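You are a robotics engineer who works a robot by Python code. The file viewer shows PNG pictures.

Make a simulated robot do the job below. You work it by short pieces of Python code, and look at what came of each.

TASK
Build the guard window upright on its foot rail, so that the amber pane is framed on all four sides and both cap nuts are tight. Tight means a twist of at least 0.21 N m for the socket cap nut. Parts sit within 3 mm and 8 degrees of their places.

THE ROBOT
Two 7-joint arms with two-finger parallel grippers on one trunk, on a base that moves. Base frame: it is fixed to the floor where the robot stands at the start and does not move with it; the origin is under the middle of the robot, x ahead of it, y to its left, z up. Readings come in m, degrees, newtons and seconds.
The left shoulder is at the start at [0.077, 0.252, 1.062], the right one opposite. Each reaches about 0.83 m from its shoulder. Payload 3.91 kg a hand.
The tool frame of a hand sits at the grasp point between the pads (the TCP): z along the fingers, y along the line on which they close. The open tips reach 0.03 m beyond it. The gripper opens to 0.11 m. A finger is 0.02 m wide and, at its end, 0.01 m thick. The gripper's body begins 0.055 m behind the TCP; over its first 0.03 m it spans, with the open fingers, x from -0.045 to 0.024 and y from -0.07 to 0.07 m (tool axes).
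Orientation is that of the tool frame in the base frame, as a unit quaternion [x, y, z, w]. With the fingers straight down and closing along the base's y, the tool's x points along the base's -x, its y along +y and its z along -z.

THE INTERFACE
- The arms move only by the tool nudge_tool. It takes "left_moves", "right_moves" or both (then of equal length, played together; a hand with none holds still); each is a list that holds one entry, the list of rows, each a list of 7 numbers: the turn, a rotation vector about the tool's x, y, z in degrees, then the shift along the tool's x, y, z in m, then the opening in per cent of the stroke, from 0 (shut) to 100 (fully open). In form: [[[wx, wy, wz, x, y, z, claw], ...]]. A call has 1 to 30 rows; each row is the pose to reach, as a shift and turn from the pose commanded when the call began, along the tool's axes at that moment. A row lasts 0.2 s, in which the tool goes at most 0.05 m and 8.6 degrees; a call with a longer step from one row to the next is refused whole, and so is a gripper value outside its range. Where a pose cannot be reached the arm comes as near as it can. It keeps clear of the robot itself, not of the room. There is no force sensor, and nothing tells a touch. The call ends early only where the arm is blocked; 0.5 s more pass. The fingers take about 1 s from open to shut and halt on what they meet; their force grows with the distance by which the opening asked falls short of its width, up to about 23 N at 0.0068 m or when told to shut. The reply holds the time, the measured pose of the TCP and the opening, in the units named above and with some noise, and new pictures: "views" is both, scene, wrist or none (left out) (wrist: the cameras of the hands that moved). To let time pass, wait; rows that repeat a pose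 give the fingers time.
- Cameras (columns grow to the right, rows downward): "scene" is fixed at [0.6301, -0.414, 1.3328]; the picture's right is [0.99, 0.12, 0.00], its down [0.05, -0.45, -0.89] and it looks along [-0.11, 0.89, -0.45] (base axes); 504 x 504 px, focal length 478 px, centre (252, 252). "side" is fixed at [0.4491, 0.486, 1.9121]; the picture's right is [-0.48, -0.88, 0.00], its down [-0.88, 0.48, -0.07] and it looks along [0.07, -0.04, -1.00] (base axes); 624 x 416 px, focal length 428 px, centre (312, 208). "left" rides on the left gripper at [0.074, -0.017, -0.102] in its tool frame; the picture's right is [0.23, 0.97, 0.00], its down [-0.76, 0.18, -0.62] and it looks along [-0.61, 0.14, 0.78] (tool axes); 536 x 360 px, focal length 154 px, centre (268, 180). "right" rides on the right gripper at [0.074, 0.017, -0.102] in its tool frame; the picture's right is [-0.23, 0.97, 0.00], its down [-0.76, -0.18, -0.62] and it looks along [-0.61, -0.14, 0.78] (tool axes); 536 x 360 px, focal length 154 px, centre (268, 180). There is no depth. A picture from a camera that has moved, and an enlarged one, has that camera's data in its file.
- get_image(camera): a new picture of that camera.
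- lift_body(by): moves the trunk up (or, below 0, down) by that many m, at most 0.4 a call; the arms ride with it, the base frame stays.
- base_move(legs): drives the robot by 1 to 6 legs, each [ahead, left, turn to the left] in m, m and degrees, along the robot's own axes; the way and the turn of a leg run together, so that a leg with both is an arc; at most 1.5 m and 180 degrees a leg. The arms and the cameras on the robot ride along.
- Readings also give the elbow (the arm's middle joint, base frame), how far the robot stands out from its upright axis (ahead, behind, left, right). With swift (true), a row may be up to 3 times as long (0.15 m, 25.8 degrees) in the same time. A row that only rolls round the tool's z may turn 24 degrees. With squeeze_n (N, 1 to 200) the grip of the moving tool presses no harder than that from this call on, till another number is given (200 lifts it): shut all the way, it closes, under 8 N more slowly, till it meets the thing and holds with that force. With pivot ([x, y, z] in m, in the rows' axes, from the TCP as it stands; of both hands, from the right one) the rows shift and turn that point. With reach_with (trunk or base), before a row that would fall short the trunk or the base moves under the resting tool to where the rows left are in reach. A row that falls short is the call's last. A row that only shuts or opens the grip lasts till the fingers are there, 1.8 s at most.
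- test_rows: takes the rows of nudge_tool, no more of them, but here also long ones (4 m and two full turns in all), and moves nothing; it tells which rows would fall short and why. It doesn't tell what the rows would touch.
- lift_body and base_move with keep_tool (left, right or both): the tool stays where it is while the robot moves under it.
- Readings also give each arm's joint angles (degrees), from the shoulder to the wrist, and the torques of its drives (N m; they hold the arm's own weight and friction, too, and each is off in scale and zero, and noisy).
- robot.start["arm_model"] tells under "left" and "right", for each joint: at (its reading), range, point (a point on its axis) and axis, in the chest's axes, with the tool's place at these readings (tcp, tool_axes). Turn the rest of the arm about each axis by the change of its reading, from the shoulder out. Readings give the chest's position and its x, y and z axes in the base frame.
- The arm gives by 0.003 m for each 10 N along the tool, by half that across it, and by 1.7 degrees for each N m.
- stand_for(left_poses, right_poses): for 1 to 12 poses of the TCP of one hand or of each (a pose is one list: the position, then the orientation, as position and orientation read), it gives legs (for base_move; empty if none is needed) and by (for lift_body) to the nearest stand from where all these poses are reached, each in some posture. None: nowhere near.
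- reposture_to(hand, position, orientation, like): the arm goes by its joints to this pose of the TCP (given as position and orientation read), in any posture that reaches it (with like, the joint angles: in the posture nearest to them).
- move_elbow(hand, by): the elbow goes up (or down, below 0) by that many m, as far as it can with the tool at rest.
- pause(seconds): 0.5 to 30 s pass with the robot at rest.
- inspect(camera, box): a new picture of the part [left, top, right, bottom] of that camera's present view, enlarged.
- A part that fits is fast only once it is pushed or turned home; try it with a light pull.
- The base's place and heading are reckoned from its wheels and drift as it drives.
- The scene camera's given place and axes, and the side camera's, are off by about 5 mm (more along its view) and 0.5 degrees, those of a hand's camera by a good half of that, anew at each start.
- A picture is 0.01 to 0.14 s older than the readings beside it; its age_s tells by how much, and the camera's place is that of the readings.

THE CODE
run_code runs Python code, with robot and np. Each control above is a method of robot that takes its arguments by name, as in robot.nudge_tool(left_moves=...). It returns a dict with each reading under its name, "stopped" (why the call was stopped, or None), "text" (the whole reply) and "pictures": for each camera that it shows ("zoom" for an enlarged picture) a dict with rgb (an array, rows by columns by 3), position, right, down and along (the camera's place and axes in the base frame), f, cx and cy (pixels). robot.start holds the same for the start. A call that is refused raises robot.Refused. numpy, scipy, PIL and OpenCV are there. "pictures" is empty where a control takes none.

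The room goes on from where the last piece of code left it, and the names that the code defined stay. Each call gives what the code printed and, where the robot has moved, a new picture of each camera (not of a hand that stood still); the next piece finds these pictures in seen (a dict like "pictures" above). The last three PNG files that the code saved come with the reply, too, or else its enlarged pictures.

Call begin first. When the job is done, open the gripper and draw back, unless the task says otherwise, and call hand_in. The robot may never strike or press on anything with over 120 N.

Request:
begin()

```text
The code runs in /workdir/runs/start0.
t: 0.0
left_position: [0.3782, 0.4146, 1.1285]
left_orientation: [0.0, 1.0, 0.0, 0.0]
left_gripper_width: 0.1098
left_joint angles: [31.4, 119.8, 26.2, 107.2, 126.6, -101.9, 28.5]
left_joint torques: [8.18, 10.01, 6.58, -5.23, 0.0, -0.05, 0.04]
left_elbow: [0.1057, 0.5338, 1.239]
right_position: [0.4323, 0.02, 1.1477]
right_orientation: [0.0, 1.0, 0.0, 0.001]
right_gripper_width: 0.1099
right_joint angles: [144.2, 4.6, -68.1, 81.4, -69.8, 115.2, -94.4]
right_joint torques: [16.35, 1.78, 6.26, -1.19, -0.13, 0.01, -0.01]
right_elbow: [0.3791, -0.2495, 1.1971]
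trunk travel left (down, up): [-0.325, 0.189]
robot x, y, heading: [-0.0027, 0.0003, -0.2]
stands out: [0.482, 0.311, 0.613, 0.321]
chest position: [0.0595, -0.0001, 1.0726]
chest axes: [[0.8457, 0.0, -0.5337], [0.0, 1.0, 0.0], [0.5337, 0.0, 0.8457]]
at 0 s; pictures: scene, right, left, side
```

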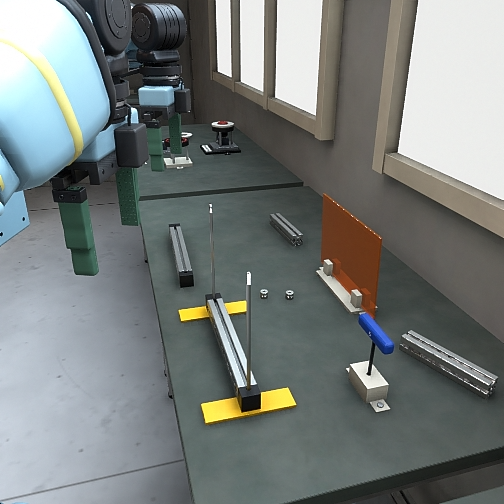

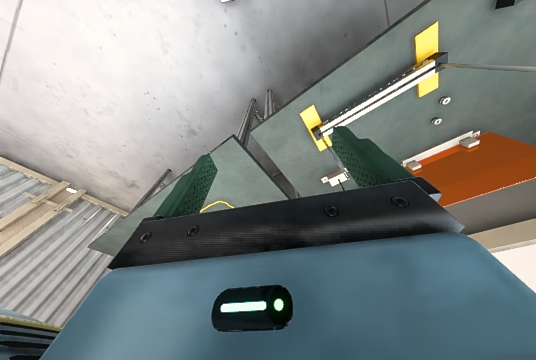

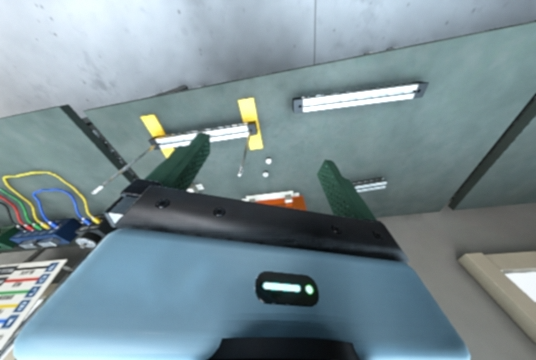

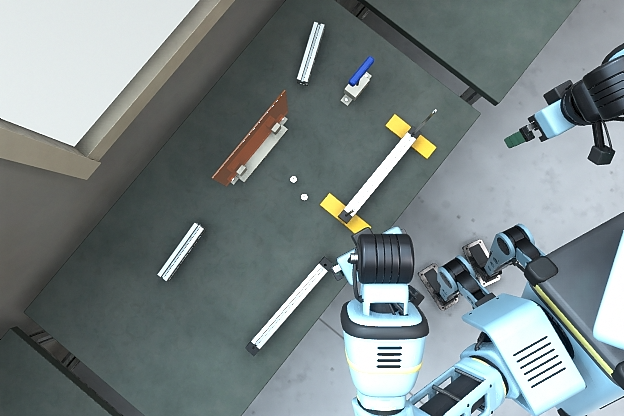

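```python
import json
from PIL import Image
print(robot.start.keys())
print(robot.start['arm_model'])
for k,v in robot.start['pictures'].items():
    print(k,{a:(b if a!='rgb' else b.shape) for a,b in v.items()})
r=robot.inspect(camera='scene',box=[160,190,320,440]); print(r['text'])
r=robot.inspect(camera='scene',box=[300,180,504,420])
r=robot.inspect(camera='scene',box=[230,260,310,320])
```

```text
dict_keys(['stopped', 'text', 't', 'left_position', 'left_orientation', 'left_gripper_width', 'left_joint angles', 'left_joint torques', 'left_elbow', 'right_position', 'right_orientation', 'right_gripper_width', 'right_joint angles', 'right_joint torques', 'right_elbow', 'trunk travel left (down, up)', 'robot x, y, heading', 'stands out', 'chest position', 'chest axes', 'pictures', 'arm_model'])
{'left': {'at': [31.4, 119.8, 26.18, 107.2, 126.63, -101.87, 28.47], 'range': [[-66.0, 170.0], [-23.0, 147.0], [-147.0, 147.0], [2.0, 144.0], [-164.0, 164.0], [-115.0, 115.0], [-172.0, 172.0]], 'point': [[0.02, 0.182, 0.0], [0.02, 0.252, 0.0], [-0.0059, 0.3386, 0.0424], [-0.0492, 0.5342, 0.165], [0.0092, 0.5113, 0.2465], [0.1382, 0.4139, 0.3788], [0.1676, 0.4139, 0.3323]], 'axis': [[0.0, -1.0, 0.0], [0.8535, 0.0, 0.521], [0.2589, -0.8678, -0.4242], [0.7823, 0.446, -0.4348], [-0.6178, 0.4661, -0.6333], [-0.4027, -0.8793, -0.2543], [-0.5339, 0.0, 0.8455]], 'slides': [False, False, False, False, False, False, False], 'tcp': [0.2396, 0.4139, 0.2181], 'tool_axes': [[-0.8455, -0.0004, -0.5339], [-0.0004, 1.0, -0.0002], [0.5339, 0.0, -0.8455]]}, 'right': {'at': [144.21, 4.57, -68.09, 81.37, -69.84, 115.16, -94.36], 'range': [[-66.0, 170.0], [-23.0, 147.0], [-147.0, 147.0], [2.0, 144.0], [-164.0, 164.0], [-115.0, 115.0], [-172.0, 172.0]], 'point': [[0.02, -0.182, 0.0], [0.02, -0.252, 0.0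], [0.0782, -0.26, 0.0807], [0.2062, -0.2508, 0.2775], [0.2081, -0.1686, 0.3392], [0.1728, 0.0199, 0.422], [0.2021, 0.0199, 0.3755]], 'axis': [[0.0, -1.0, 0.0], [0.8112, 0.0, -0.5848], [0.5829, -0.0798, 0.8086], [-0.77, -0.3719, 0.5184], [-0.1689, 0.9024, 0.3964], [-0.8429, 0.0762, -0.5327], [0.5342, 0.0002, -0.8453]], 'slides': [False, False, False, False, False, False, False], 'tcp': [0.2743, 0.0199, 0.2614], 'tool_axes': [[-0.8453, 0.0002, -0.5342], [0.0001, 1.0, 0.0002], [0.5342, 0.0002, -0.8453]]}}
scene {'position': array([ 0.6301, -0.414 ,  1.3328]), 'right': array([0.993 , 0.1177, 0.    ]), 'down': array([ 0.0528, -0.4452, -0.8939]), 'along': array([-0.1052,  0.8877, -0.4483]), 'f': 478.2, 'cx': 252.0, 'cy': 252.0, 'age_s': 0.121, 'rgb': (504, 504, 3)}
right {'position': array([0.3555, 0.0368, 1.25  ]), 'right': array([2.269e-01, 9.739e-01, 7.000e-04]), 'down': array([ 0.7617, -0.1779,  0.623 ]), 'along': array([ 0.6069, -0.1409, -0.7822]), 'f': 153.9, 'cx': 268.0, 'cy': 180.0, 'age_s': 0.038, 'rgb': (360, 536, 3)}
left {'position': array([0.305 , 0.3969, 1.2308]), 'right': array([-0.2295,  0.9734, -0.0024]), 'down': array([0.7616, 0.1811, 0.6223]), 'along': array([ 0.606 ,  0.141 , -0.7829]), 'f': 153.9, 'cx': 268.0, 'cy': 180.0, 'age_s': 0.052, 'rgb': (360, 536, 3)}
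side {'position': array([0.4491, 0.486 , 1.9121]), 'right': array([-0.4773, -0.8787,  0.    ]), 'down': array([-0.8763,  0.476 , -0.0744]), 'along': array([ 0.0654, -0.0355, -0.9972]), 'f': 428.1, 'cx': 312.0, 'cy': 208.0, 'age_s': 0.099, 'rgb': (416, 624, 3)}
2.02 times; it has an f, cx and cy of its own
at 0 s; pictures: 002_zoom.png, 003_zoom.png, 004_zoom.png
```

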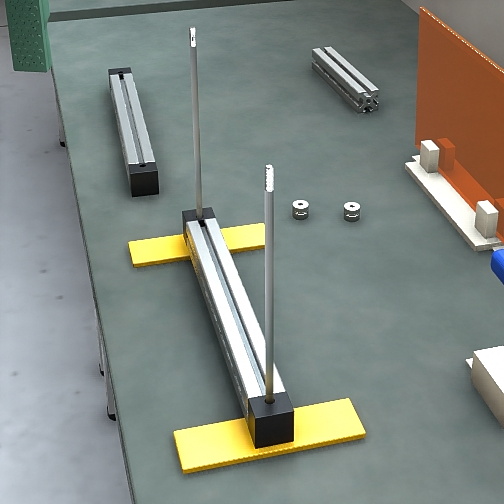

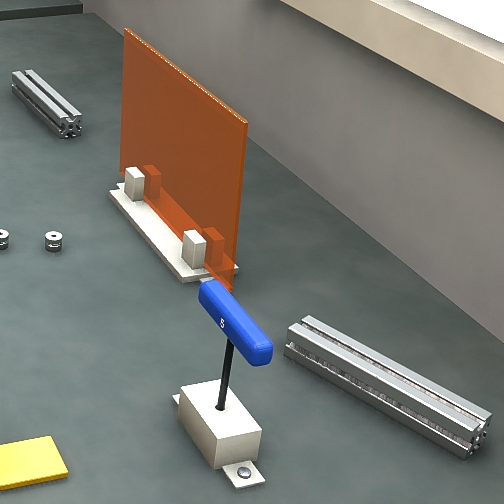

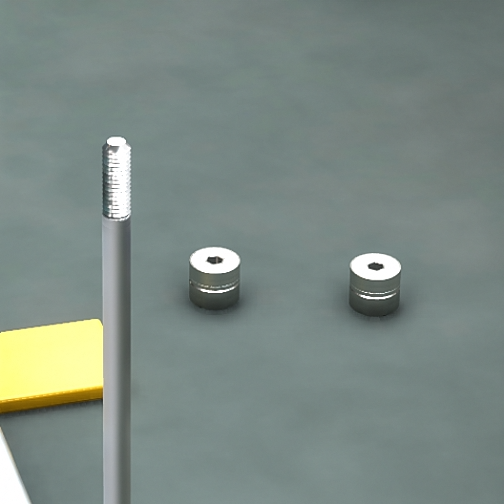

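```python
Z={}
def zoom(cam,box,name=None,save=True):
    r=robot.inspect(camera=cam,box=box); p=r['pictures']['zoom']
    if name: Z[name]=p
    return p
zoom('side',[300,90,460,250],'s_foot')
zoom('side',[280,10,390,120],'s_key')
zoom('side',[200,80,320,210],'s_pane')
```

```text
at 0 s; pictures: 005_zoom.png, 006_zoom.png, 007_zoom.png
```

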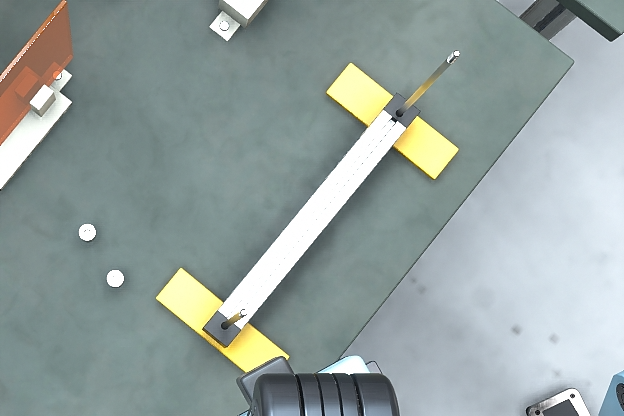

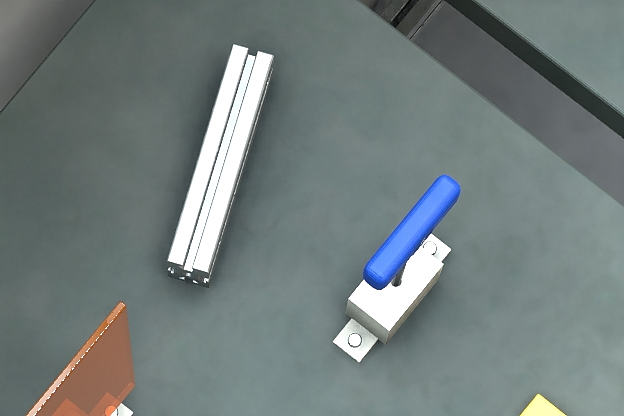

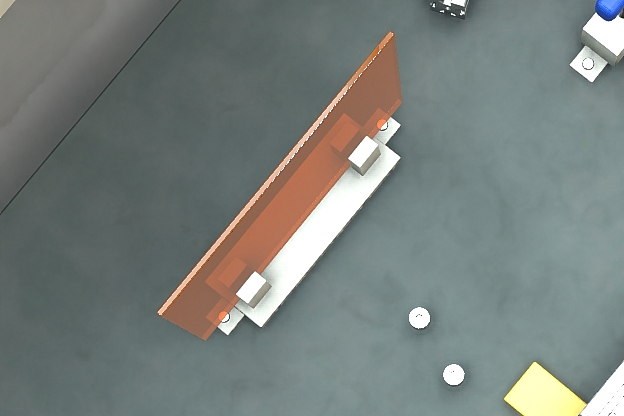

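```python
zoom('side',[235,245,345,365],'s_top')
zoom('side',[145,210,225,290],'s_postL')
zoom('scene',[395,320,504,410],'c_postR')
```

```text
at 0 s; pictures: 008_zoom.png, 009_zoom.png, 010_zoom.png
```

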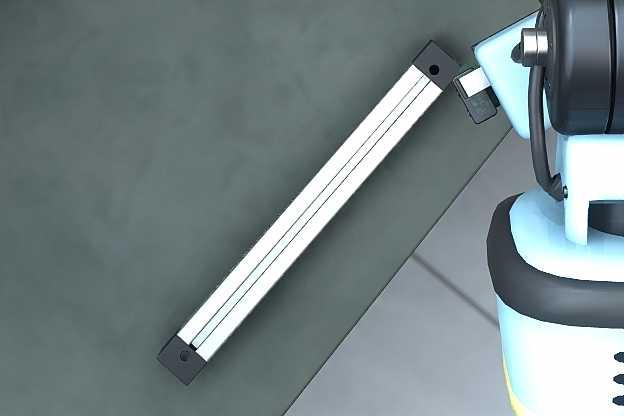

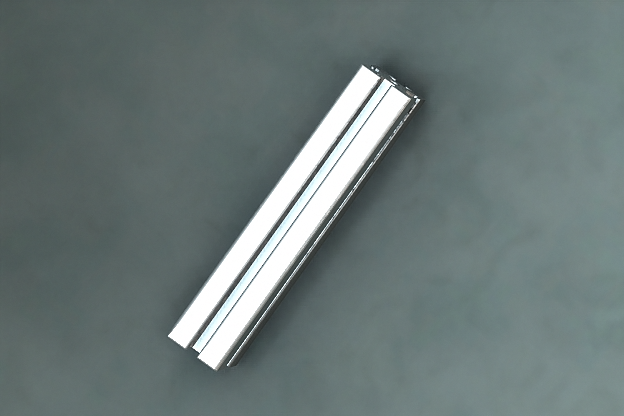

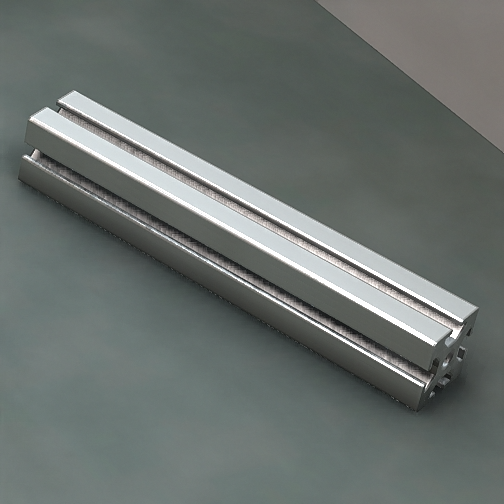

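```python
from scipy.spatial.transform import Rotation as Rot
import cv2
np.set_printoptions(precision=4,suppress=True,linewidth=150)
def ray(p,u,v):
    d=np.array(p['along'])+np.array(p['right'])*(u-p['cx'])/p['f']+np.array(p['down'])*(v-p['cy'])/p['f']
    return np.array(p['position'],float),d/np.linalg.norm(d)
def proj(p,X):
    d=np.array(X)-p['position']; z=d@p['along']
    return np.stack([p['cx']+p['f']*(d@p['right'])/z,p['cy']+p['f']*(d@p['down'])/z],-1)
def tri(*obs):
    A=np.zeros((3,3));b=np.zeros(3);R=[]
    for p,u,v in obs:
        o,d=ray(p,u,v);M=np.eye(3)-np.outer(d,d);A+=M;b+=M@o;R.append((o,M))
    X=np.linalg.solve(A,b)
    return X,np.array([np.linalg.norm(M@(X-o)) for o,M in R])
def onz(p,u,v,z):
    o,d=ray(p,u,v);return o+d*(z-o[2])/d[2]
zoom('scene',[160,190,320,440],'c_foot')
zoom('scene',[300,180,504,420],'c_pane')
zoom('scene',[230,260,310,320],'c_nut')
for k,p in Z.items(): print(k,p['f'],p['cx'],p['cy'],p['rgb'].shape)
sf,cf=Z['s_foot'],Z['c_foot']
print('rodR top',tri((sf,456,54),(cf,269.5,167)))
print('rodR base',tri((sf,400,112),(cf,269.5,400)))
print('rodL top',tri((sf,243,312),(cf,193,30)))
print('rodL base',tri((sf,225,325),(cf,199.5,217)))
print('nut1',tri((sf,115,278),(Z['c_nut'],214.5,260)))
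print('nut2',tri((sf,87,232),(Z['c_nut'],375,266)))
print('yellow',tri((sf,458,149),(cf,183,468)),tri((sf,352,63),(cf,365,432)))
print('pane top R',tri((Z['s_pane'],391,33),(Z['c_pane'],246,123)),'L',tri((Z['s_pane'],160,313),(Z['c_pane'],126,30)))
print('pane bot R',tri((Z['s_pane'],401,102),(Z['c_pane'],232,290)),'L',tri((Z['s_pane'],207,340),(Z['c_pane'],120,173)))
print('key',tri((Z['s_key'],447,188),(Z['c_pane'],261,350)),tri((Z['s_key'],377,275),(Z['c_pane'],210,290)),tri((Z['s_key'],397,283),(Z['c_pane'],220,408)))
```

```text
s_foot 1113.0 135.2 306.8 (416, 624, 3)
s_key 1618.9 225.0 748.8 (416, 624, 3)
s_pane 1369.9 478.4 409.6 (416, 624, 3)
s_top 1484.0 388.3 -128.3 (416, 624, 3)
s_postL 2226.0 972.4 -10.4 (416, 624, 3)
c_postR 2211.0 -661.2 -270.5 (504, 504, 3)
c_foot 964.0 276.2 125.0 (504, 504, 3)
c_pane 1004.2 -25.2 151.2 (504, 504, 3)
c_nut 3012.5 138.6 12.6 (504, 504, 3)
rodR top (array([0.5625, 0.1281, 1.0285]), array([0.001, 0.001]))
rodR base (array([0.5628, 0.1263, 0.8331]), array([0.0017, 0.0017]))
rodL top (array([0.4618, 0.3803, 1.0224]), array([0.0007, 0.0007]))
rodL base (array([0.4615, 0.3786, 0.827 ]), array([0.0013, 0.0013]))
nut1 (array([0.555 , 0.4503, 0.8051]), array([0.0017, 0.0017]))
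nut2 (array([0.6089, 0.453 , 0.8052]), array([0.0019, 0.0019]))
yellow (array([0.5053, 0.0832, 0.8024]), array([0.0015, 0.0015])) (array([0.6337, 0.1341, 0.8023]), array([0.0014, 0.0014]))
pane top R (array([0.7701, 0.3801, 0.973 ]), array([0.0026, 0.0026])) L (array([0.6731, 0.6144, 0.9684]), array([0.0024, 0.0024]))
pane bot R (array([0.7759, 0.381 , 0.802 ]), array([0.0006, 0.0006])) L (array([0.6772, 0.6144, 0.7958]), array([0.0017, 0.0017]))
key (array([0.7607, 0.1542, 0.907 ]), array([0.0023, 0.0023])) (array([0.7322, 0.2212, 0.9079]), array([0.002, 0.002])) (array([0.745 , 0.1897, 0.8241]), array([0.0016, 0.0016]))
at 0 s; pictures: 011_zoom.png, 012_zoom.png, 013_zoom.png
```

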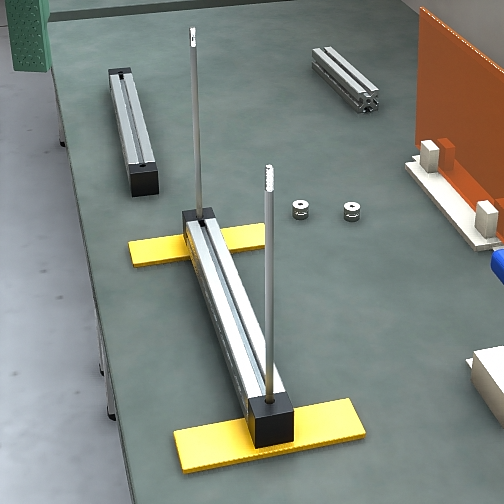

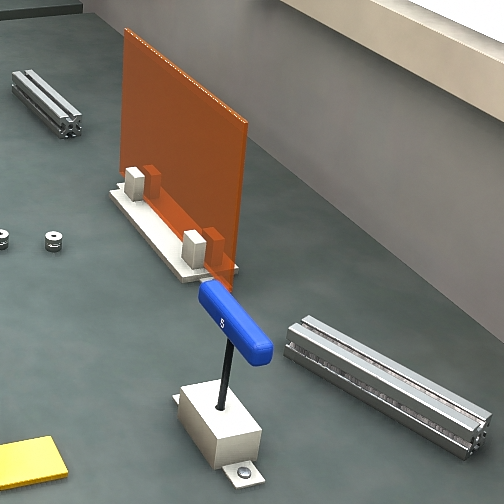

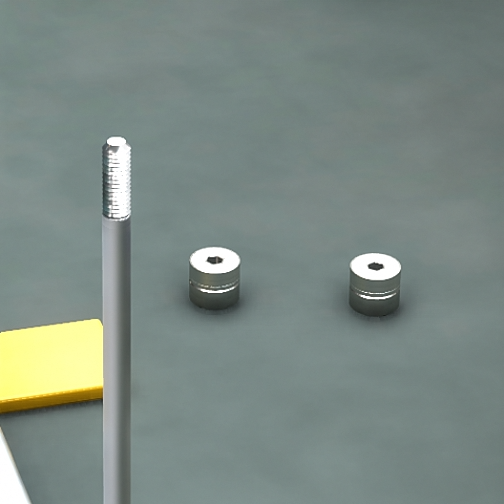

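```python
U=np.array([0.4617-0.5626,0.3794-0.1272,0]);print(np.linalg.norm(U));U/=np.linalg.norm(U);N=np.array([U[1],-U[0],0]);EZ=np.array([0,0,1.])
C0=np.array([0.512,0.2533,0])
print('yaw',np.degrees(np.arctan2(N[1],N[0])))
def tn(X): X=np.array(X)-C0; return np.array([X@N,X@U,X[2]])
def W(n,u,z): return C0+n*N+u*U+z*EZ
for nm,p,pts in [('postR',Z['s_key'],[(233,44),(273,55),(168,261),(209,271)]),('postL',Z['s_postL'],[(362,65),(411,98),(168,335),(217,370)]),('top',Z['s_top'],[(434,69),(185,357)])]:
    for q in pts:
        X=onz(p,*q,0.821);print(nm,X,tn(X))
sd=robot.start['pictures']['side']
for q in [(480,114),(270,390),(25,312),(292,0)]: print('table',tn(onz(sd,*q,0.792)))
print('postR corners',tri((Z['s_key'],273,55),(Z['c_postR'],435,347)),tri((Z['s_key'],233,44),(Z['c_postR'],477,309)),tri((Z['s_key'],168,261),(Z['c_postR'],75,92)),tri((Z['s_key'],209,271),(Z['c_postR'],27,120)))
AM=robot.start['arm_model']
def fk(hand,q,pts=False):
    m=AM[hand];R=np.eye(3);t=np.zeros(3);P=[];A=[]
    for i in range(7):
        a=np.array(m['axis'][i],float);a/=np.linalg.norm(a);p=np.array(m['point'][i])
        P.append(R@p+t);A.append(R@a)
        Ri=Rot.from_rotvec(a*np.radians(q[i]-m['at'][i])).as_matrix()
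        t=t+R@(p-Ri@p);R=R@Ri
    tcp=R@np.array(m['tcp'])+t;Rt=R@np.array(m['tool_axes']).T
    return (tcp,Rt,np.array(P),np.array(A))
S=robot.start
Rc=np.array(S['chest axes']).T;pc=np.array(S['chest position'])
for h in ['left','right']:
    t,R,P,A=fk(h,S[h+'_joint angles']);print(Rc@t+pc,S[h+'_position']);print(Rc@R);print((Rc@P.T).T+pc)
```

```text
0.2716351413201171
yaw 21.805326343025577
postR [0.9518 0.2066 0.821 ] [ 0.391  -0.2067  0.821 ]
postR [0.9315 0.1858 0.821 ] [ 0.3644 -0.2185  0.821 ]
postR [0.8367 0.3204 0.821 ] [ 0.3263 -0.0583  0.821 ]
postR [0.8169 0.2988 0.821 ] [ 0.3   -0.071  0.821]
postL [0.6309 0.7278 0.821 ] [0.2867 0.3964 0.821 ]
postL [0.6051 0.7142 0.821 ] [0.2576 0.3933 0.821 ]
postL [0.5593 0.8709 0.821 ] [0.2734 0.5559 0.821 ]
postL [0.533  0.8577 0.821 ] [0.244  0.5534 0.821 ]
top [0.3778 0.4868 0.821 ] [-0.0379  0.2666  0.821 ]
top [0.2827 0.7429 0.821 ] [-0.031   0.5398  0.821 ]
table [-0.1029 -0.3046  0.792 ]
table [-0.1328  0.6005  0.792 ]
table [0.479  0.8542 0.792 ]
table [ 0.4859 -0.2271  0.792 ]
postR corners (array([0.9271, 0.1871, 0.8233]), array([0.0031, 0.0031])) (array([0.9471, 0.2079, 0.8235]), array([0.0032, 0.0032])) (array([0.8338, 0.3207, 0.8218]), array([0.0024, 0.0024])) (array([0.813 , 0.2993, 0.8225]), array([0.0032, 0.0032]))
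[0.3785 0.4139 1.1293] [0.3782, 0.4146, 1.1285]
[[-1.     -0.0009  0.0004]
 [-0.0009  1.      0.0007]
 [-0.0004  0.0007 -1.    ]]
[[0.0764 0.1819 1.0619]
 [0.0764 0.2519 1.0619]
 [0.0771 0.3385 1.1116]
 [0.1059 0.5341 1.2384]
 [0.1988 0.5112 1.2762]
 [0.3785 0.4137 1.3193]
 [0.3785 0.4138 1.2643]]
[0.4309 0.0195 1.1472] [0.4323, 0.02, 1.1477]
[[-1.     -0.0007 -0.    ]
 [-0.0007  1.     -0.0006]
 [ 0.     -0.0007 -1.    ]]
[[ 0.0764 -0.1821  1.0619]
 [ 0.0764 -0.2521  1.0619]
 [ 0.1687 -0.2602  1.0991]
 [ 0.382  -0.2511  1.1972]
 [ 0.4166 -0.1689  1.2483]
 [ 0.4309  0.0196  1.3372]
 [ 0.4308  0.0196  1.2822]]
at 0 s; pictures: none, as the robot has not moved
```

```python
def Rtool(z,y):
    z=np.array(z,float);z/=np.linalg.norm(z);y=np.array(y,float);y=y-z*(y@z);y/=np.linalg.norm(y)
    return np.stack([np.cross(y,z),y,z],1)
def pose(p,R): return [float(a) for a in p]+[float(a) for a in Rot.from_matrix(R).as_quat()]
aR=-0.4*N+0.916*U; cR=np.cross(aR,EZ)
aL=-0.084*N+0.996*U; cL=np.cross(aL,EZ)
tests={'postR':dict(right_poses=[pose(W(.345,-.139,.81),Rtool(-EZ,cR))]),
'postR2':dict(right_poses=[pose(W(.345,-.139,.81),Rtool(-EZ,-cR))]),
'postL':dict(left_poses=[pose(W(.265,.475,.81),Rtool(-EZ,cL))]),
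'pane':dict(left_poses=[pose(W(.25,.15,.96),Rtool(-EZ,N))]),
'all':dict(right_poses=[pose(W(.345,-.139,.81),Rtool(-EZ,cR)),pose(W(0,-.136,1.15),Rtool(-EZ,U))],left_poses=[pose(W(.265,.475,.81),Rtool(-EZ,cL)),pose(W(0,.136,1.15),Rtool(-EZ,U))])}
for k,v in tests.items():
    r=robot.stand_for(**v);print(k,r['text'])
```

```text
postR legs: [[0.3, 0.225, 0.0], [0.0, 0.0, 15.0]]
by: 0.0
postR2 legs: [[0.3, 0.225, 0.0], [0.0, 0.0, 15.0]]
by: 0.0
postL legs: [[0.15, 0.225, 0.0]]
by: 0.0
pane legs: [[0.15, 0.075, 0.0]]
by: 0.0
all legs: [[0.225, 0.225, 0.0], [0.0, 0.0, 30.0]]
by: 0.1
at 0 s; pictures: scene, side
```

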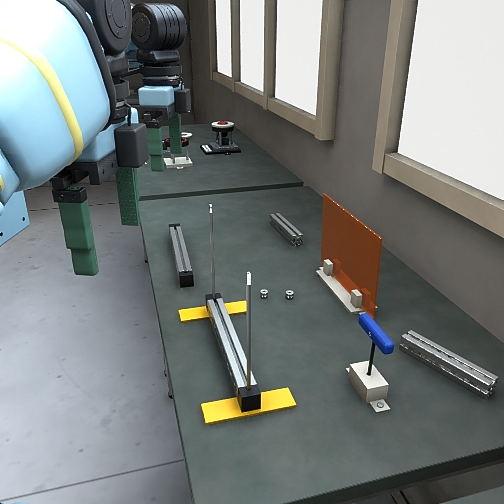

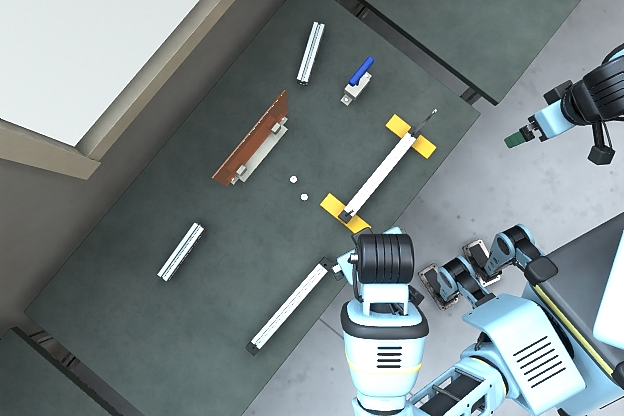

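```python
from scipy.spatial.transform import Slerp
import time
ST={'S':robot.start,'claw':{'left':100,'right':100}}
def upd(r):
    ST['S']=r
    if r.get('stopped'): print('STOPPED:',r['stopped'])
    return r
def cur(h,S=None):
    S=S or ST['S'];return np.array(S[h+'_position'],float),Rot.from_quat(S[h+'_orientation']).as_matrix()
def Q(h): return np.array(ST['S'][h+'_joint angles'])
def chest(S=None):
    S=S or ST['S'];return np.array(S['chest position']),np.array(S['chest axes']).T
def mkrows(p0,R0,wps,claw,step,astep):
    rows=[];pa,Ra=p0,R0
    for p,R in wps:
        rv=Rot.from_matrix(Ra.T@R).as_rotvec()
        n=max(1,int(np.ceil(max(np.linalg.norm(p-pa)/step,np.degrees(np.linalg.norm(rv))/astep)-1e-9)))
        for i in range(1,n+1):
            rows.append((pa+(p-pa)*i/n,Ra@Rot.from_rotvec(rv*i/n).as_matrix()))
        pa,Ra=p,R
    return rows
def relrows(p0,R0,rows,claw):
    return [[float(a) for a in np.r_[np.degrees(Rot.from_matrix(R0.T@R).as_rotvec()),R0.T@(p-p0),claw]] for p,R in rows]
def path(h,wps,claw=None,step=0.03,astep=7,views='none',test=False,**kw):
    if claw is None: claw=ST['claw'][h]
    p0,R0=cur(h)
    rows=mkrows(p0,R0,wps,claw,step,astep)
    if test:
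        rr=mkrows(p0,R0,wps,claw,max(step,0.05),max(astep,15))
        return robot.test_rows(**{h+'_moves':[relrows(p0,R0,rr,claw)]})['text']
    ST['claw'][h]=claw
    while rows:
        ch,rows=rows[:30],rows[30:]
        r=upd(robot.nudge_tool(**{h+'_moves':[relrows(p0,R0,ch,claw)]},views=views,**kw))
        if r['stopped']: break
        p0,R0=ch[-1]
    p,R=cur(h);e=p-wps[-1][0];ea=np.degrees(Rot.from_matrix(R@wps[-1][1].T).as_rotvec())
    if np.linalg.norm(e)>0.002 or np.linalg.norm(ea)>1: print(h,'err',e,ea)
    return r
def go(h,p=None,R=None,**kw):
    p0,R0=cur(h)
    return path(h,[(p0 if p is None else np.array(p,float),R0 if R is None else R)],**kw)
def grip(h,claw,**kw):
    ST['claw'][h]=claw
    r=upd(robot.nudge_tool(**{h+'_moves':[[[0,0,0,0,0,0,claw]]*2]},views='none',**kw));return r[h+'_gripper_width']
r=upd(robot.lift_body(by=0.1));print(r['text'])
```

```text
t: 1.8
left_position: [0.3802, 0.4146, 1.227]
left_orientation: [0.0, 1.0, -0.001, -0.001]
left_gripper_width: 0.1098
left_joint angles: [20.7, 124.1, 24.0, 103.7, 128.2, -98.1, 25.0]
left_joint torques: [9.29, 9.58, 6.64, -5.75, 0.04, -0.14, 0.01]
left_elbow: [0.0973, 0.5228, 1.3551]
right_position: [0.4324, 0.0204, 1.2471]
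right_orientation: [0.0, 1.0, -0.001, 0.0]
right_gripper_width: 0.1099
right_joint angles: [136.2, 3.8, -69.1, 77.0, -71.6, 115.5, -98.6]
right_joint torques: [17.88, 1.76, 6.92, -1.6, -0.01, 0.09, -0.04]
right_elbow: [0.3637, -0.2438, 1.2966]
trunk travel left (down, up): [-0.425, 0.089]
robot x, y, heading: [-0.0026, 0.0003, -0.2]
stands out: [0.48, 0.28, 0.6, 0.319]
chest position: [0.0394, 0.0008, 1.1709]
chest axes: [[0.9115, -0.0001, -0.4112], [0.0, 1.0, -0.0002], [0.4112, 0.0002, 0.9115]]
at 2 s; pictures: scene, right, left, side
```

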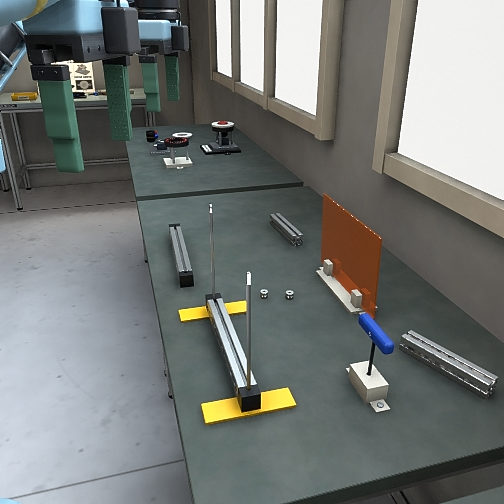

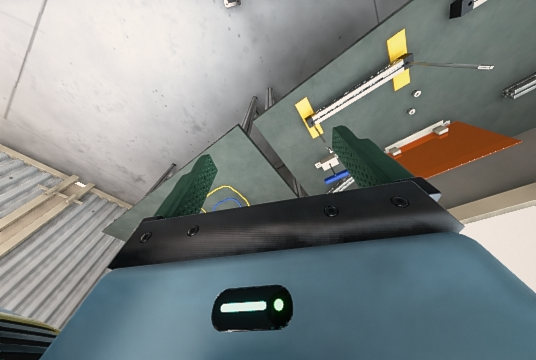

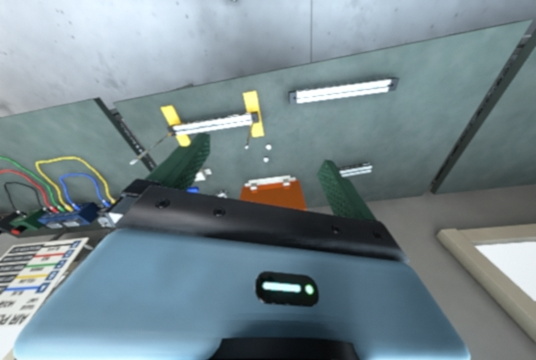

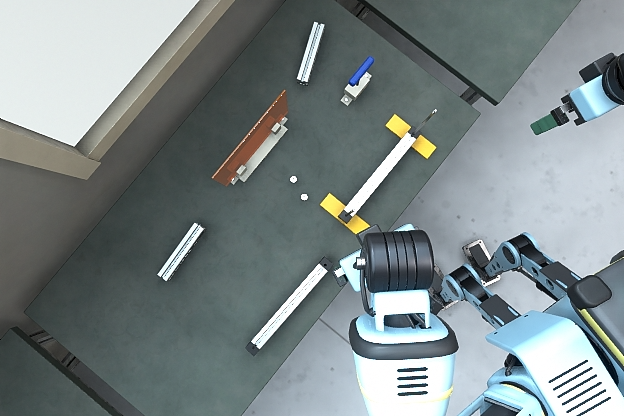

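```python
p,R=cur('left')
R2=Rot.from_rotvec(np.radians(50)*np.array([0,1,0])).as_matrix()@R
print(R2[:,2])
print(go('left',p+[0.0,0.05,0],R2,test=True))
r=go('left',p+[0.0,0.05,0],R2);print(r['text'])
```

```text
[-0.7673 -0.002  -0.6413]
left hand would fall short: row 4 (row 4: joint 2, 6 at its end (1 is at the shoulder); short by 0.013 m and 14.0 degrees; another posture of the arm reaches the last pose; with reach_with the robot looks for a place from which the rows are in reach)
left err [-0.0023 -0.0146 -0.0003] [  0.0773 -14.1142   0.1785]
t: 3.7
left_position: [0.3779, 0.45, 1.2267]
left_orientation: [-0.002, 0.951, -0.001, -0.309]
left_gripper_width: 0.1098
left_joint angles: [3.2, 146.1, 6.0, 81.5, 146.0, -115.5, 0.4]
left_joint torques: [14.23, 6.69, 4.49, -6.89, -0.17, -0.58, 0.03]
left_elbow: [0.1817, 0.4355, 1.4149]
left hand out of reach, approached as far as the arm can: row 7 (row 7: joint 2, 6 at its end (1 is at the shoulder); short by 0.007 m and 8.0 degrees)
right_position: [0.4304, 0.0198, 1.2471]
right_orientation: [-0.001, 1.0, -0.001, 0.001]
right_gripper_width: 0.1099
right_joint angles: [135.9, 3.9, -69.2, 77.2, -71.7, 115.3, -98.6]
right_joint torques: [16.96, 1.92, 6.31, -0.46, -0.06, 0.08, 0.03]
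right_elbow: [0.3638, -0.2456, 1.2998]
left joints allow a turn about the tool's z of: [170.0, -170.0]
trunk travel left (down, up): [-0.425, 0.089]
robot x, y, heading: [-0.0027, 0.0003, -0.2]
stands out: [0.542, 0.28, 0.52, 0.319]
chest position: [0.0391, -0.0007, 1.1719]
chest axes: [[0.9131, 0.0001, -0.4078], [0.0, 1.0, 0.0002], [0.4078, -0.0002, 0.9131]]
at 4 s; pictures: scene, left, side
```

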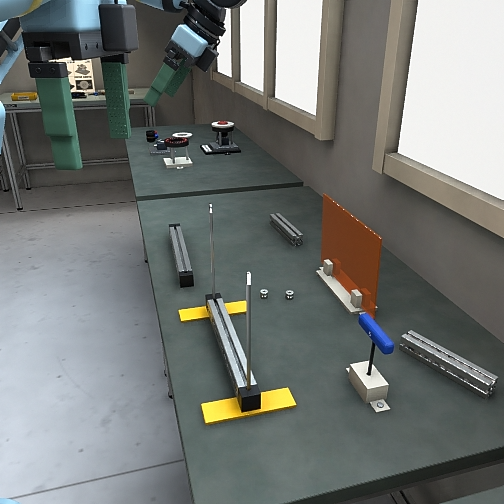

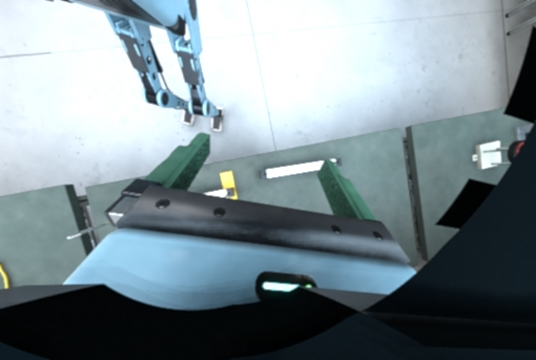

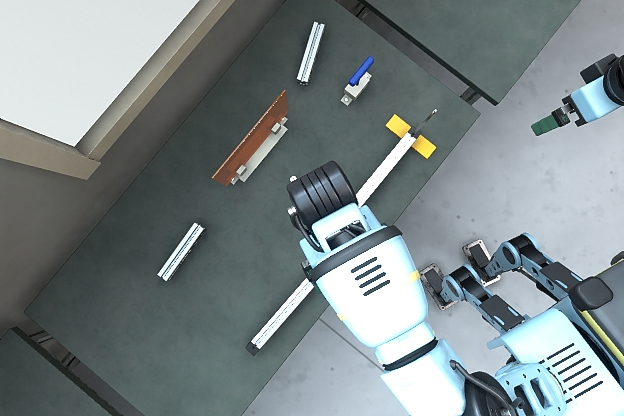

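```python
r=go('left',[0.38,0.415,1.227],Rtool(-EZ,[0,1,0]))
from scipy.optimize import least_squares
_AX={h:np.array(AM[h]['axis'],float)/np.linalg.norm(AM[h]['axis'],axis=1)[:,None] for h in AM}
_K={h:[np.array([[0,-a[2],a[1]],[a[2],0,-a[0]],[-a[1],a[0],0]]) for a in _AX[h]] for h in AM}
_PT={h:np.array(AM[h]['point']) for h in AM}
_TA={h:Rot.from_matrix(np.array(AM[h]['tool_axes']).T).as_matrix() for h in AM}
def fk(h,q):
    R=np.eye(3);t=np.zeros(3);P=np.zeros((7,3));A=np.zeros((7,3));d=np.radians(np.array(q)-AM[h]['at'])
    for i in range(7):
        p=_PT[h][i];K=_K[h][i];P[i]=R@p+t;A[i]=R@_AX[h][i]
        Ri=np.eye(3)+np.sin(d[i])*K+(1-np.cos(d[i]))*K@K
        t=t+R@(p-Ri@p);R=R@Ri
    return R@np.array(AM[h]['tcp'])+t,R@_TA[h],P,A
RG=np.array(AM['left']['range']);rng=np.random.default_rng(0)
def ik1(h,pt,Rt,q0,it=60,center=0.0):
    q=np.array(q0,float)
    for k in range(it):
        t,R,P,A=fk(h,q);e=np.r_[pt-t,0.2*Rot.from_matrix(Rt@R.T).as_rotvec()]
        if np.linalg.norm(e)<1e-4 and (center==0 or k>it*0.6): break
        J=np.vstack([np.cross(A,t-P).T,0.2*A.T])
        Ji=J.T@np.linalg.inv(J@J.T+1e-4*np.eye(6));dq=Ji@e
        if center and k<it*0.7:
            g=np.exp(-(q-RG[:,0])/15)-np.exp(-(RG[:,1]-q)/15)
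            dq+=center*(np.eye(7)-np.linalg.pinv(J)@J)@g
        m=np.abs(dq).max()
        if m>0.4: dq*=0.4/m
        q=np.clip(q+np.degrees(dq),RG[:,0],RG[:,1])
    t,R,P,A=fk(h,q);e=np.r_[pt-t,0.2*Rot.from_matrix(Rt@R.T).as_rotvec()]
    return q,np.linalg.norm(e)
def margin(q): return float(np.minimum(q-RG[:,0],RG[:,1]-q).min())
def iks(h,p,R,ch=None,n=12,center=0.3):
    pc,Rc=ch or chest();pt=Rc.T@(p-pc);Rt=Rc.T@R;out=[]
    for i in range(n):
        q0=rng.uniform(RG[:,0],RG[:,1])*0.8
        q,e=ik1(h,pt,Rt,q0,center=center)
        if e<1e-3 and not any(np.abs(q-o[1]).max()<15 for o in out):
            out.append((margin(q),q,Rc@fk(h,q)[2][3]+pc))
    return sorted(out,key=lambda o:-o[0])
def chest_for(n,u,yaw,lift):
    x=0.0595-0.2*lift;tilt=np.radians(32.3-80*lift)
    Rz=Rot.from_rotvec([0,0,np.radians(21.8+yaw)]).as_matrix()
    return W(n,u,0)+Rz@np.array([x,0,1.0726+lift]),Rz@Rot.from_rotvec([0,tilt,0]).as_matrix()
T={'postR':('right',W(.345,-.139,.81),Rtool(-EZ,cR)),'postR-':('right',W(.345,-.139,.81),Rtool(-EZ,-cR)),
'postL':('left',W(.265,.475,.81),Rtool(-EZ,cL)),
'rodR+u':('right',W(0,-.136,1.12),Rtool(U,N)),'rodR+u lo':('right',W(0,-.136,.93),Rtool(U,N)),
'rodR+n':('right',W(0,-.136,1.12),Rtool(N,U)),'rodR+n lo':('right',W(0,-.136,.93),Rtool(N,U)),
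'rodL-u':('left',W(0,.136,1.12),Rtool(-U,N)),'rodL-u lo':('left',W(0,.136,.93),Rtool(-U,N)),
'pane':('left',W(.25,.15,.96),Rtool(-EZ,N)),'paneup':('left',W(0,0,1.18),Rtool(-EZ,N)),'paneupR':('right',W(0,0,1.18),Rtool(-EZ,N)),
'keyRR':('right',W(0,-.136,1.13),Rtool(-EZ,N)),'keyRL':('right',W(0,.136,1.13),Rtool(-EZ,N))}
for st in [(-0.33,0.05,0,0.1),(-0.33,0.05,0,0.0)]:
    print(st)
    for k,(h,p,R) in T.items():
        o=iks(h,p,R,chest_for(*st),n=8)
        print(k,[(round(a[0]),np.round(a[1]).astype(int).tolist()) for a in o[:2]])
```

```text
(-0.33, 0.05, 0, 0.1)
postR [(15, [96, 2, -64, 17, -119, 79, -100]), (15, [99, 2, -85, 17, -99, 76, -99])]
postR- [(15, [96, 2, -65, 17, 62, -79, -100]), (15, [91, -4, -15, 17, 12, -84, -106])]
postL [(44, [104, 45, -103, 58, -86, 68, 109]), (27, [79, 40, -51, 58, 61, -88, -76])]
rodR+u [(9, [33, 32, 13, 135, -58, 76, -37]), (9, [29, 52, 5, 135, -46, 59, -51])]
rodR+u lo [(26, [14, 50, -11, 118, 135, -61, 91]), (26, [12, 34, 1, 118, 121, -75, 103])]
rodR+n []
rodR+n lo [(0, [30, 50, -75, 144, -73, -82, 85]), (0, [-26, -16, -9, 144, -134, 9, 117])]
rodL-u [(4, [88, 69, -71, 140, -19, 21, 99]), (4, [54, 56, -31, 140, 123, -35, -45])]
rodL-u lo [(21, [78, 62, -95, 123, 5, 29, 44]), (21, [52, 59, -64, 123, -26, 32, 73])]
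pane [(32, [119, 19, -100, 75, 97, -83, -35]), (27, [119, 19, -100, 75, -84, 83, 145])]
paneup [(21, [144, 6, -83, 101, 121, -94, 8]), (0, [167, 4, -105, 101, -39, 76, 172])]
paneupR [(19, [143, 23, -81, 115, -57, 96, 6]), (3, [132, 20, -70, 115, 117, -106, -169])]
keyRR [(13, [141, 49, -87, 131, -61, 96, -6]), (13, [-15, 134, 66, 131, -54, 81, -16])]
keyRL [(23, [140, 0, -86, 99, -64, 89, 10]), (0, [166, -4, -110, 99, 142, -67, 172])]
(-0.33, 0.05, 0, 0.0)
postR [(32, [118, 18, -95, 50, -89, 83, -81]), (6, [93, -12, 12, 50, -17, -109, 65])]
postR- [(36, [123, 17, -105, 50, -80, 79, 98]), (27, [114, 18, -84, 50, -99, 88, 98])]
postL [(29, [112, 53, -85, 73, -95, 86, 115]), (21, [101, 51, -65, 73, -105, 94, 113])]
rodR+u [(6, [60, 34, 14, 138, -57, 74, -15]), (6, [37, 122, -7, 138, -140, -54, 60])]
rodR+u lo [(11, [21, 66, -5, 133, -32, 50, -84]), (11, [-11, 122, 0, 133, -140, -55, 21])]
rodR+n []
rodR+n lo []
rodL-u [(1, [134, 71, -89, 143, -1, 18, 104]), (1, [71, 38, -13, 143, 107, -54, -8])]
rodL-u lo [(6, [73, 67, -66, 138, -24, 23, 85]), (6, [59, 63, -49, 138, -40, 27, 101])]
pane [(19, [131, 21, -89, 79, -83, 96, 148]), (18, [130, 21, -87, 79, 96, -97, -32])]
paneup []
paneupR [(8, [159, 20, -73, 103, -48, 107, 5])]
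keyRR [(9, [12, 138, 61, 121, 143, -88, 154]), (7, [155, 45, -74, 121, -49, 108, -4])]
keyRL [(5, [149, -4, -69, 90, 118, -107, -167])]
at 5 s; pictures: scene, left, side
```

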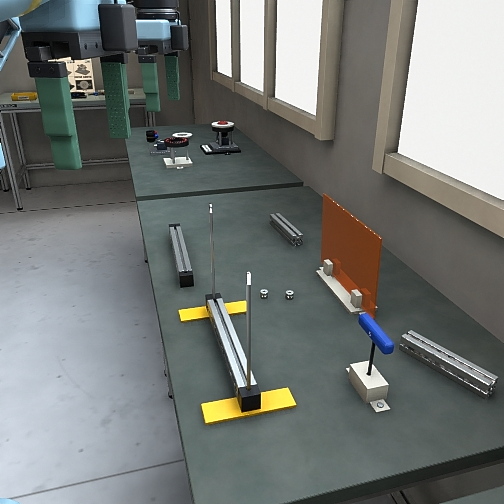

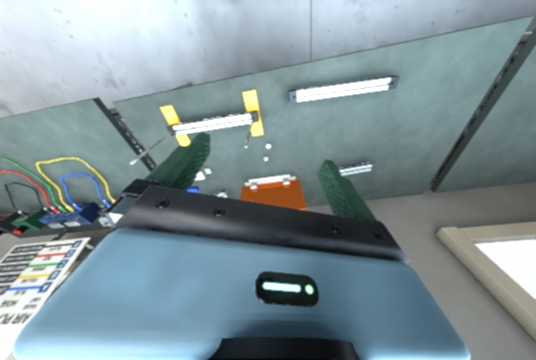

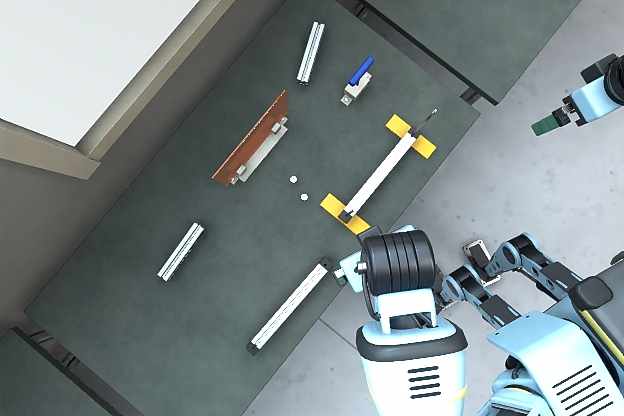

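```python
def base_to(n,u,yaw=21.8,**kw):
    x,y,hd=ST['S']['robot x, y, heading'];X=W(n,u,0);d=X[:2]-[x,y]
    a=np.radians(yaw);legs=[]
    if abs(yaw-hd)>1.0: legs.append([0,0,yaw-hd])
    else: a=np.radians(hd)
    legs.append([float(d@[np.cos(a),np.sin(a)]),float(d@[-np.sin(a),np.cos(a)]),0]);print(legs)
    return upd(robot.base_move(legs=legs,**kw))
r=base_to(-0.36,0.04);print(r['text'])
print(tn(list(r['robot x, y, heading'][:2])+[0]))
```

```text
[[0, 0, 22.0], [0.21184400055646105, 0.08373042267013467, 0]]
t: 8.9
left_position: [0.3518, 0.6912, 1.2283]
left_orientation: [-0.199, 0.98, 0.0, 0.0]
left_gripper_width: 0.1098
left_joint angles: [24.0, 129.6, 15.9, 103.8, 132.0, -92.8, 20.4]
left_joint torques: [8.79, 8.82, 6.01, -6.1, -0.11, 0.01, 0.06]
left_elbow: [0.0469, 0.6563, 1.3825]
right_position: [0.5537, 0.3475, 1.2473]
right_orientation: [-0.201, 0.98, -0.001, 0.0]
right_gripper_width: 0.1099
right_joint angles: [136.0, 3.8, -69.2, 77.1, -71.7, 115.4, -98.6]
right_joint torques: [16.85, 1.99, 6.51, -1.34, -0.04, -0.01, -0.01]
right_elbow: [0.594, 0.0784, 1.2984]
trunk travel left (down, up): [-0.425, 0.09]
robot x, y, heading: [0.1674, 0.1586, 23.1]
stands out: [0.478, 0.28, 0.581, 0.319]
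chest position: [0.2012, 0.1744, 1.171]
chest axes: [[0.8392, 0.3591, -0.4083], [-0.3933, 0.9194, 0.0002], [0.3755, 0.1605, 0.9128]]
[-0.3551  0.0401  0.    ]
at 9 s; pictures: scene, right, left, side
```

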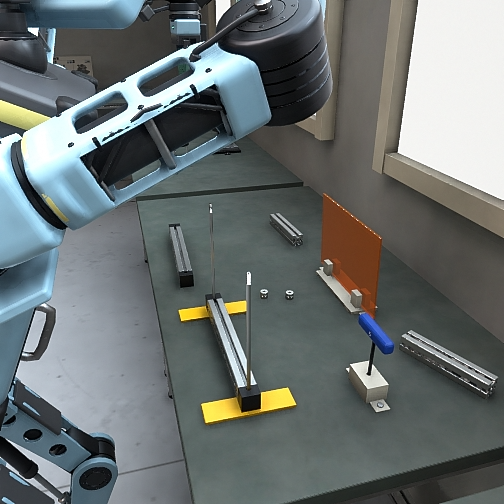

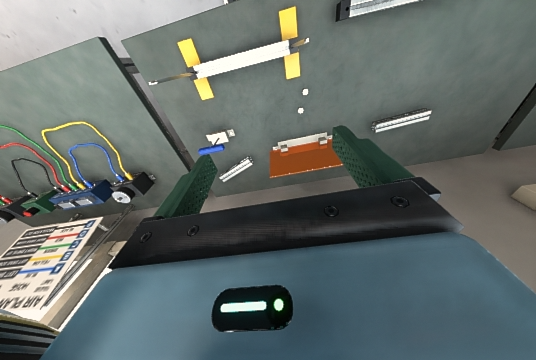

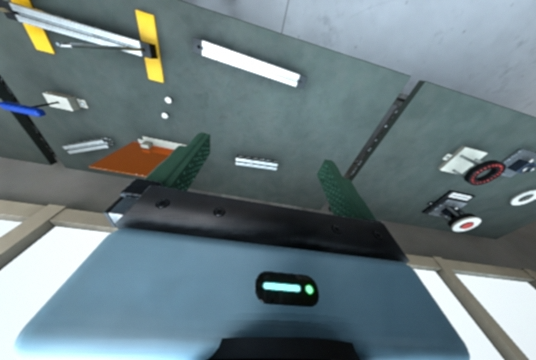

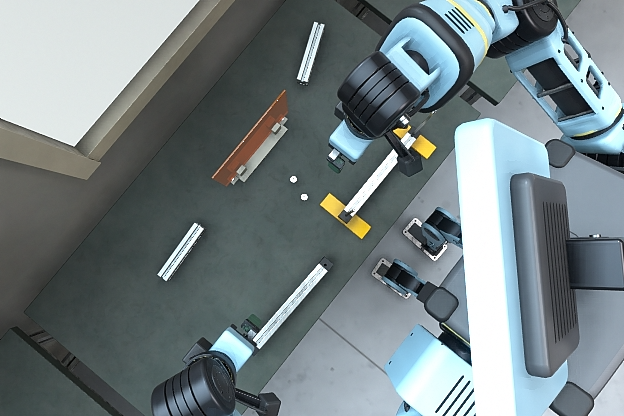

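```python
t0=time.time();r=robot.inspect(camera='right',box=[170,0,330,107]);print(time.time()-t0,r.keys())
A=[]
for i in range(6):
    r=robot.get_image(camera='right');A.append(r['pictures']['right']['position'])
print(np.array(A),r.keys())
A=[]
for i in range(6):
    r=upd(robot.pause(seconds=0.5));A.append(r['right_position']+r['right_orientation']+r['right_joint torques'])
print(np.array(A))
print(time.time()-t0)
```

```text
0.6517794132232666 dict_keys(['stopped', 'text', '3.35 times; it has an f, cx and cy of its own', 'pictures'])
[[0.4792 0.3332 1.3512]
 [0.4792 0.3332 1.3512]
 [0.4792 0.3332 1.3512]
 [0.4792 0.3332 1.3512]
 [0.4792 0.3332 1.3512]
 [0.4792 0.3332 1.3512]] dict_keys(['stopped', 'text', 'taken', 'pictures'])
[[ 0.5542  0.348   1.2472 -0.201   0.98   -0.001   0.     16.46    1.48    6.28   -1.44   -0.14   -0.08   -0.01  ]
 [ 0.5542  0.348   1.2471 -0.201   0.98   -0.001   0.     16.86    1.4     6.12   -1.17   -0.03   -0.06    0.01  ]
 [ 0.555   0.3486  1.2474 -0.201   0.98   -0.001   0.     16.64    1.65    6.34   -1.14   -0.03    0.     -0.01  ]
 [ 0.555   0.3486  1.2474 -0.201   0.98   -0.001   0.     17.08    2.17    6.5    -1.01   -0.13    0.06   -0.03  ]
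 [ 0.555   0.3486  1.2474 -0.201   0.98   -0.001   0.     16.99    1.77    5.87   -1.37   -0.07    0.03   -0.08  ]
 [ 0.555   0.3486  1.2474 -0.201   0.98   -0.001   0.     16.87    1.45    6.24   -0.81   -0.14    0.04    0.    ]]
3.243439197540283
at 12 s; pictures: scene, side, 029_zoom.png
```

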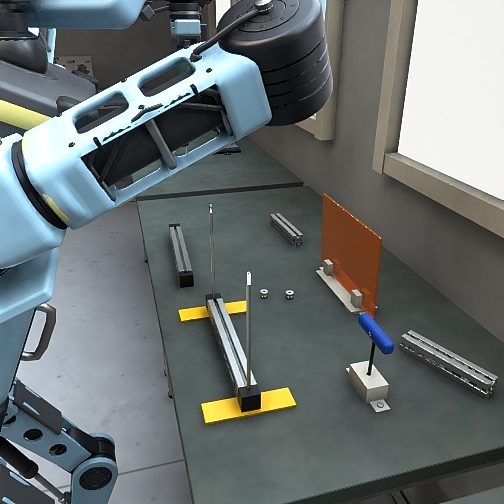

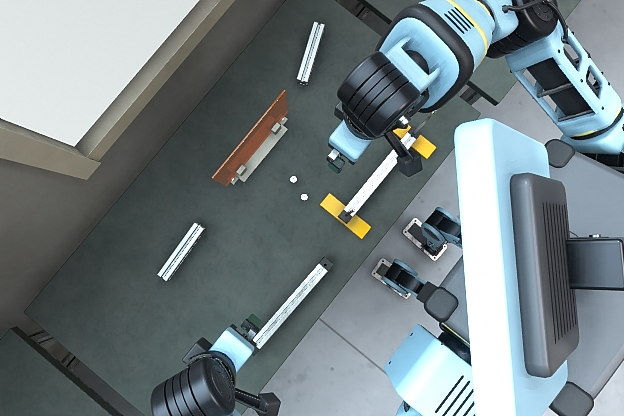

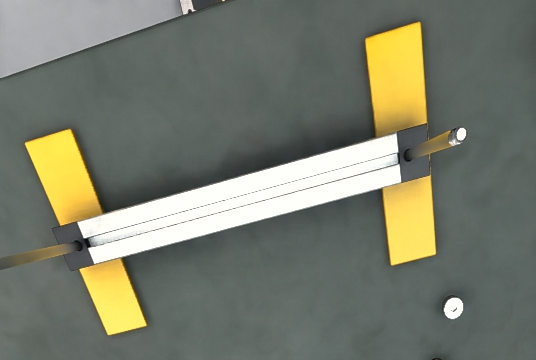

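```python
SZ={'scene':(504,504),'side':(624,416),'left':(536,360),'right':(536,360)}
F0={'scene':478.2,'side':428.1,'left':153.9,'right':153.9}
import os,glob
def hires(cam,k=4,region=None):
    w,h=SZ[cam];tw,th=w/k,h/k
    l,t,rr,b=region or (0,0,w,h)
    nx=int(np.ceil((rr-l)/tw-1e-6));ny=int(np.ceil((b-t)/th-1e-6))
    l=min(max(l,0),w-nx*tw);t=min(max(t,0),h-ny*th)
    img=np.zeros((ny*h,nx*w,3),np.uint8);P=None
    for j in range(ny):
        for i in range(nx):
            p=robot.inspect(camera=cam,box=[float(l+i*tw),float(t+j*th),float(l+(i+1)*tw),float(t+(j+1)*th)])['pictures']['zoom']
            if P is None: P=dict(p)
            else:
                dd=(p['cx']+i*w-P['cx'],p['cy']+j*h-P['cy'],p['f']-P['f'])
                if max(map(abs,dd))>0.3: print('tile mismatch',dd)
            img[j*h:(j+1)*h,i*w:(i+1)*w]=p['rgb']
    P['rgb']=img;P['cam']=cam
    if cam in('left','right'): P['tcp']=cur(cam)
    return P
def show(img,name='a',maxw=1100):
    if isinstance(img,dict): img=img['rgb']
    if img.shape[1]>maxw: s=maxw/img.shape[1];img=cv2.resize(img,None,fx=s,fy=s,interpolation=cv2.INTER_AREA);print(name,'scale',s)
    Image.fromarray(img).save(name+'.png')
def sgo(h,p=None,R=None,**kw):
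    t=go(h,p,R,test=True)
    if 'short' in t: print('NOT MOVED:',t);return None
    return go(h,p,R,**kw)
def Rdown(yaw,pitch=0,roll=0):
    # fingers down, camera toward the robot at yaw 0; yaw about vertical; pitch about tool y
    return Rot.from_rotvec([0,0,np.radians(yaw)]).as_matrix()@Rtool(-EZ,U)@Rot.from_euler('yx',[pitch,roll],degrees=True).as_matrix()
V={}
t0=time.time()
V['r0']=hires('right',4,(134,0,402,180));print(time.time()-t0)
print(go('right',W(0.12,-0.15,1.13),Rdown(0),test=True))
r=sgo('right',W(0.12,-0.15,1.13),Rdown(0));print(Q('right'),r['right_elbow'])
V['r1']=hires('right',4,(0,0,536,180))
show(V['r1'])
```

```text
1.8000245094299316
every row is in reach
[ 134.9   43.1  -91.1  103.4  -71.7   99.  -116.9] [0.6235, -0.1412, 1.2639]
a scale 0.5130597014925373
at 14 s; pictures: scene, right, side, a.png
```

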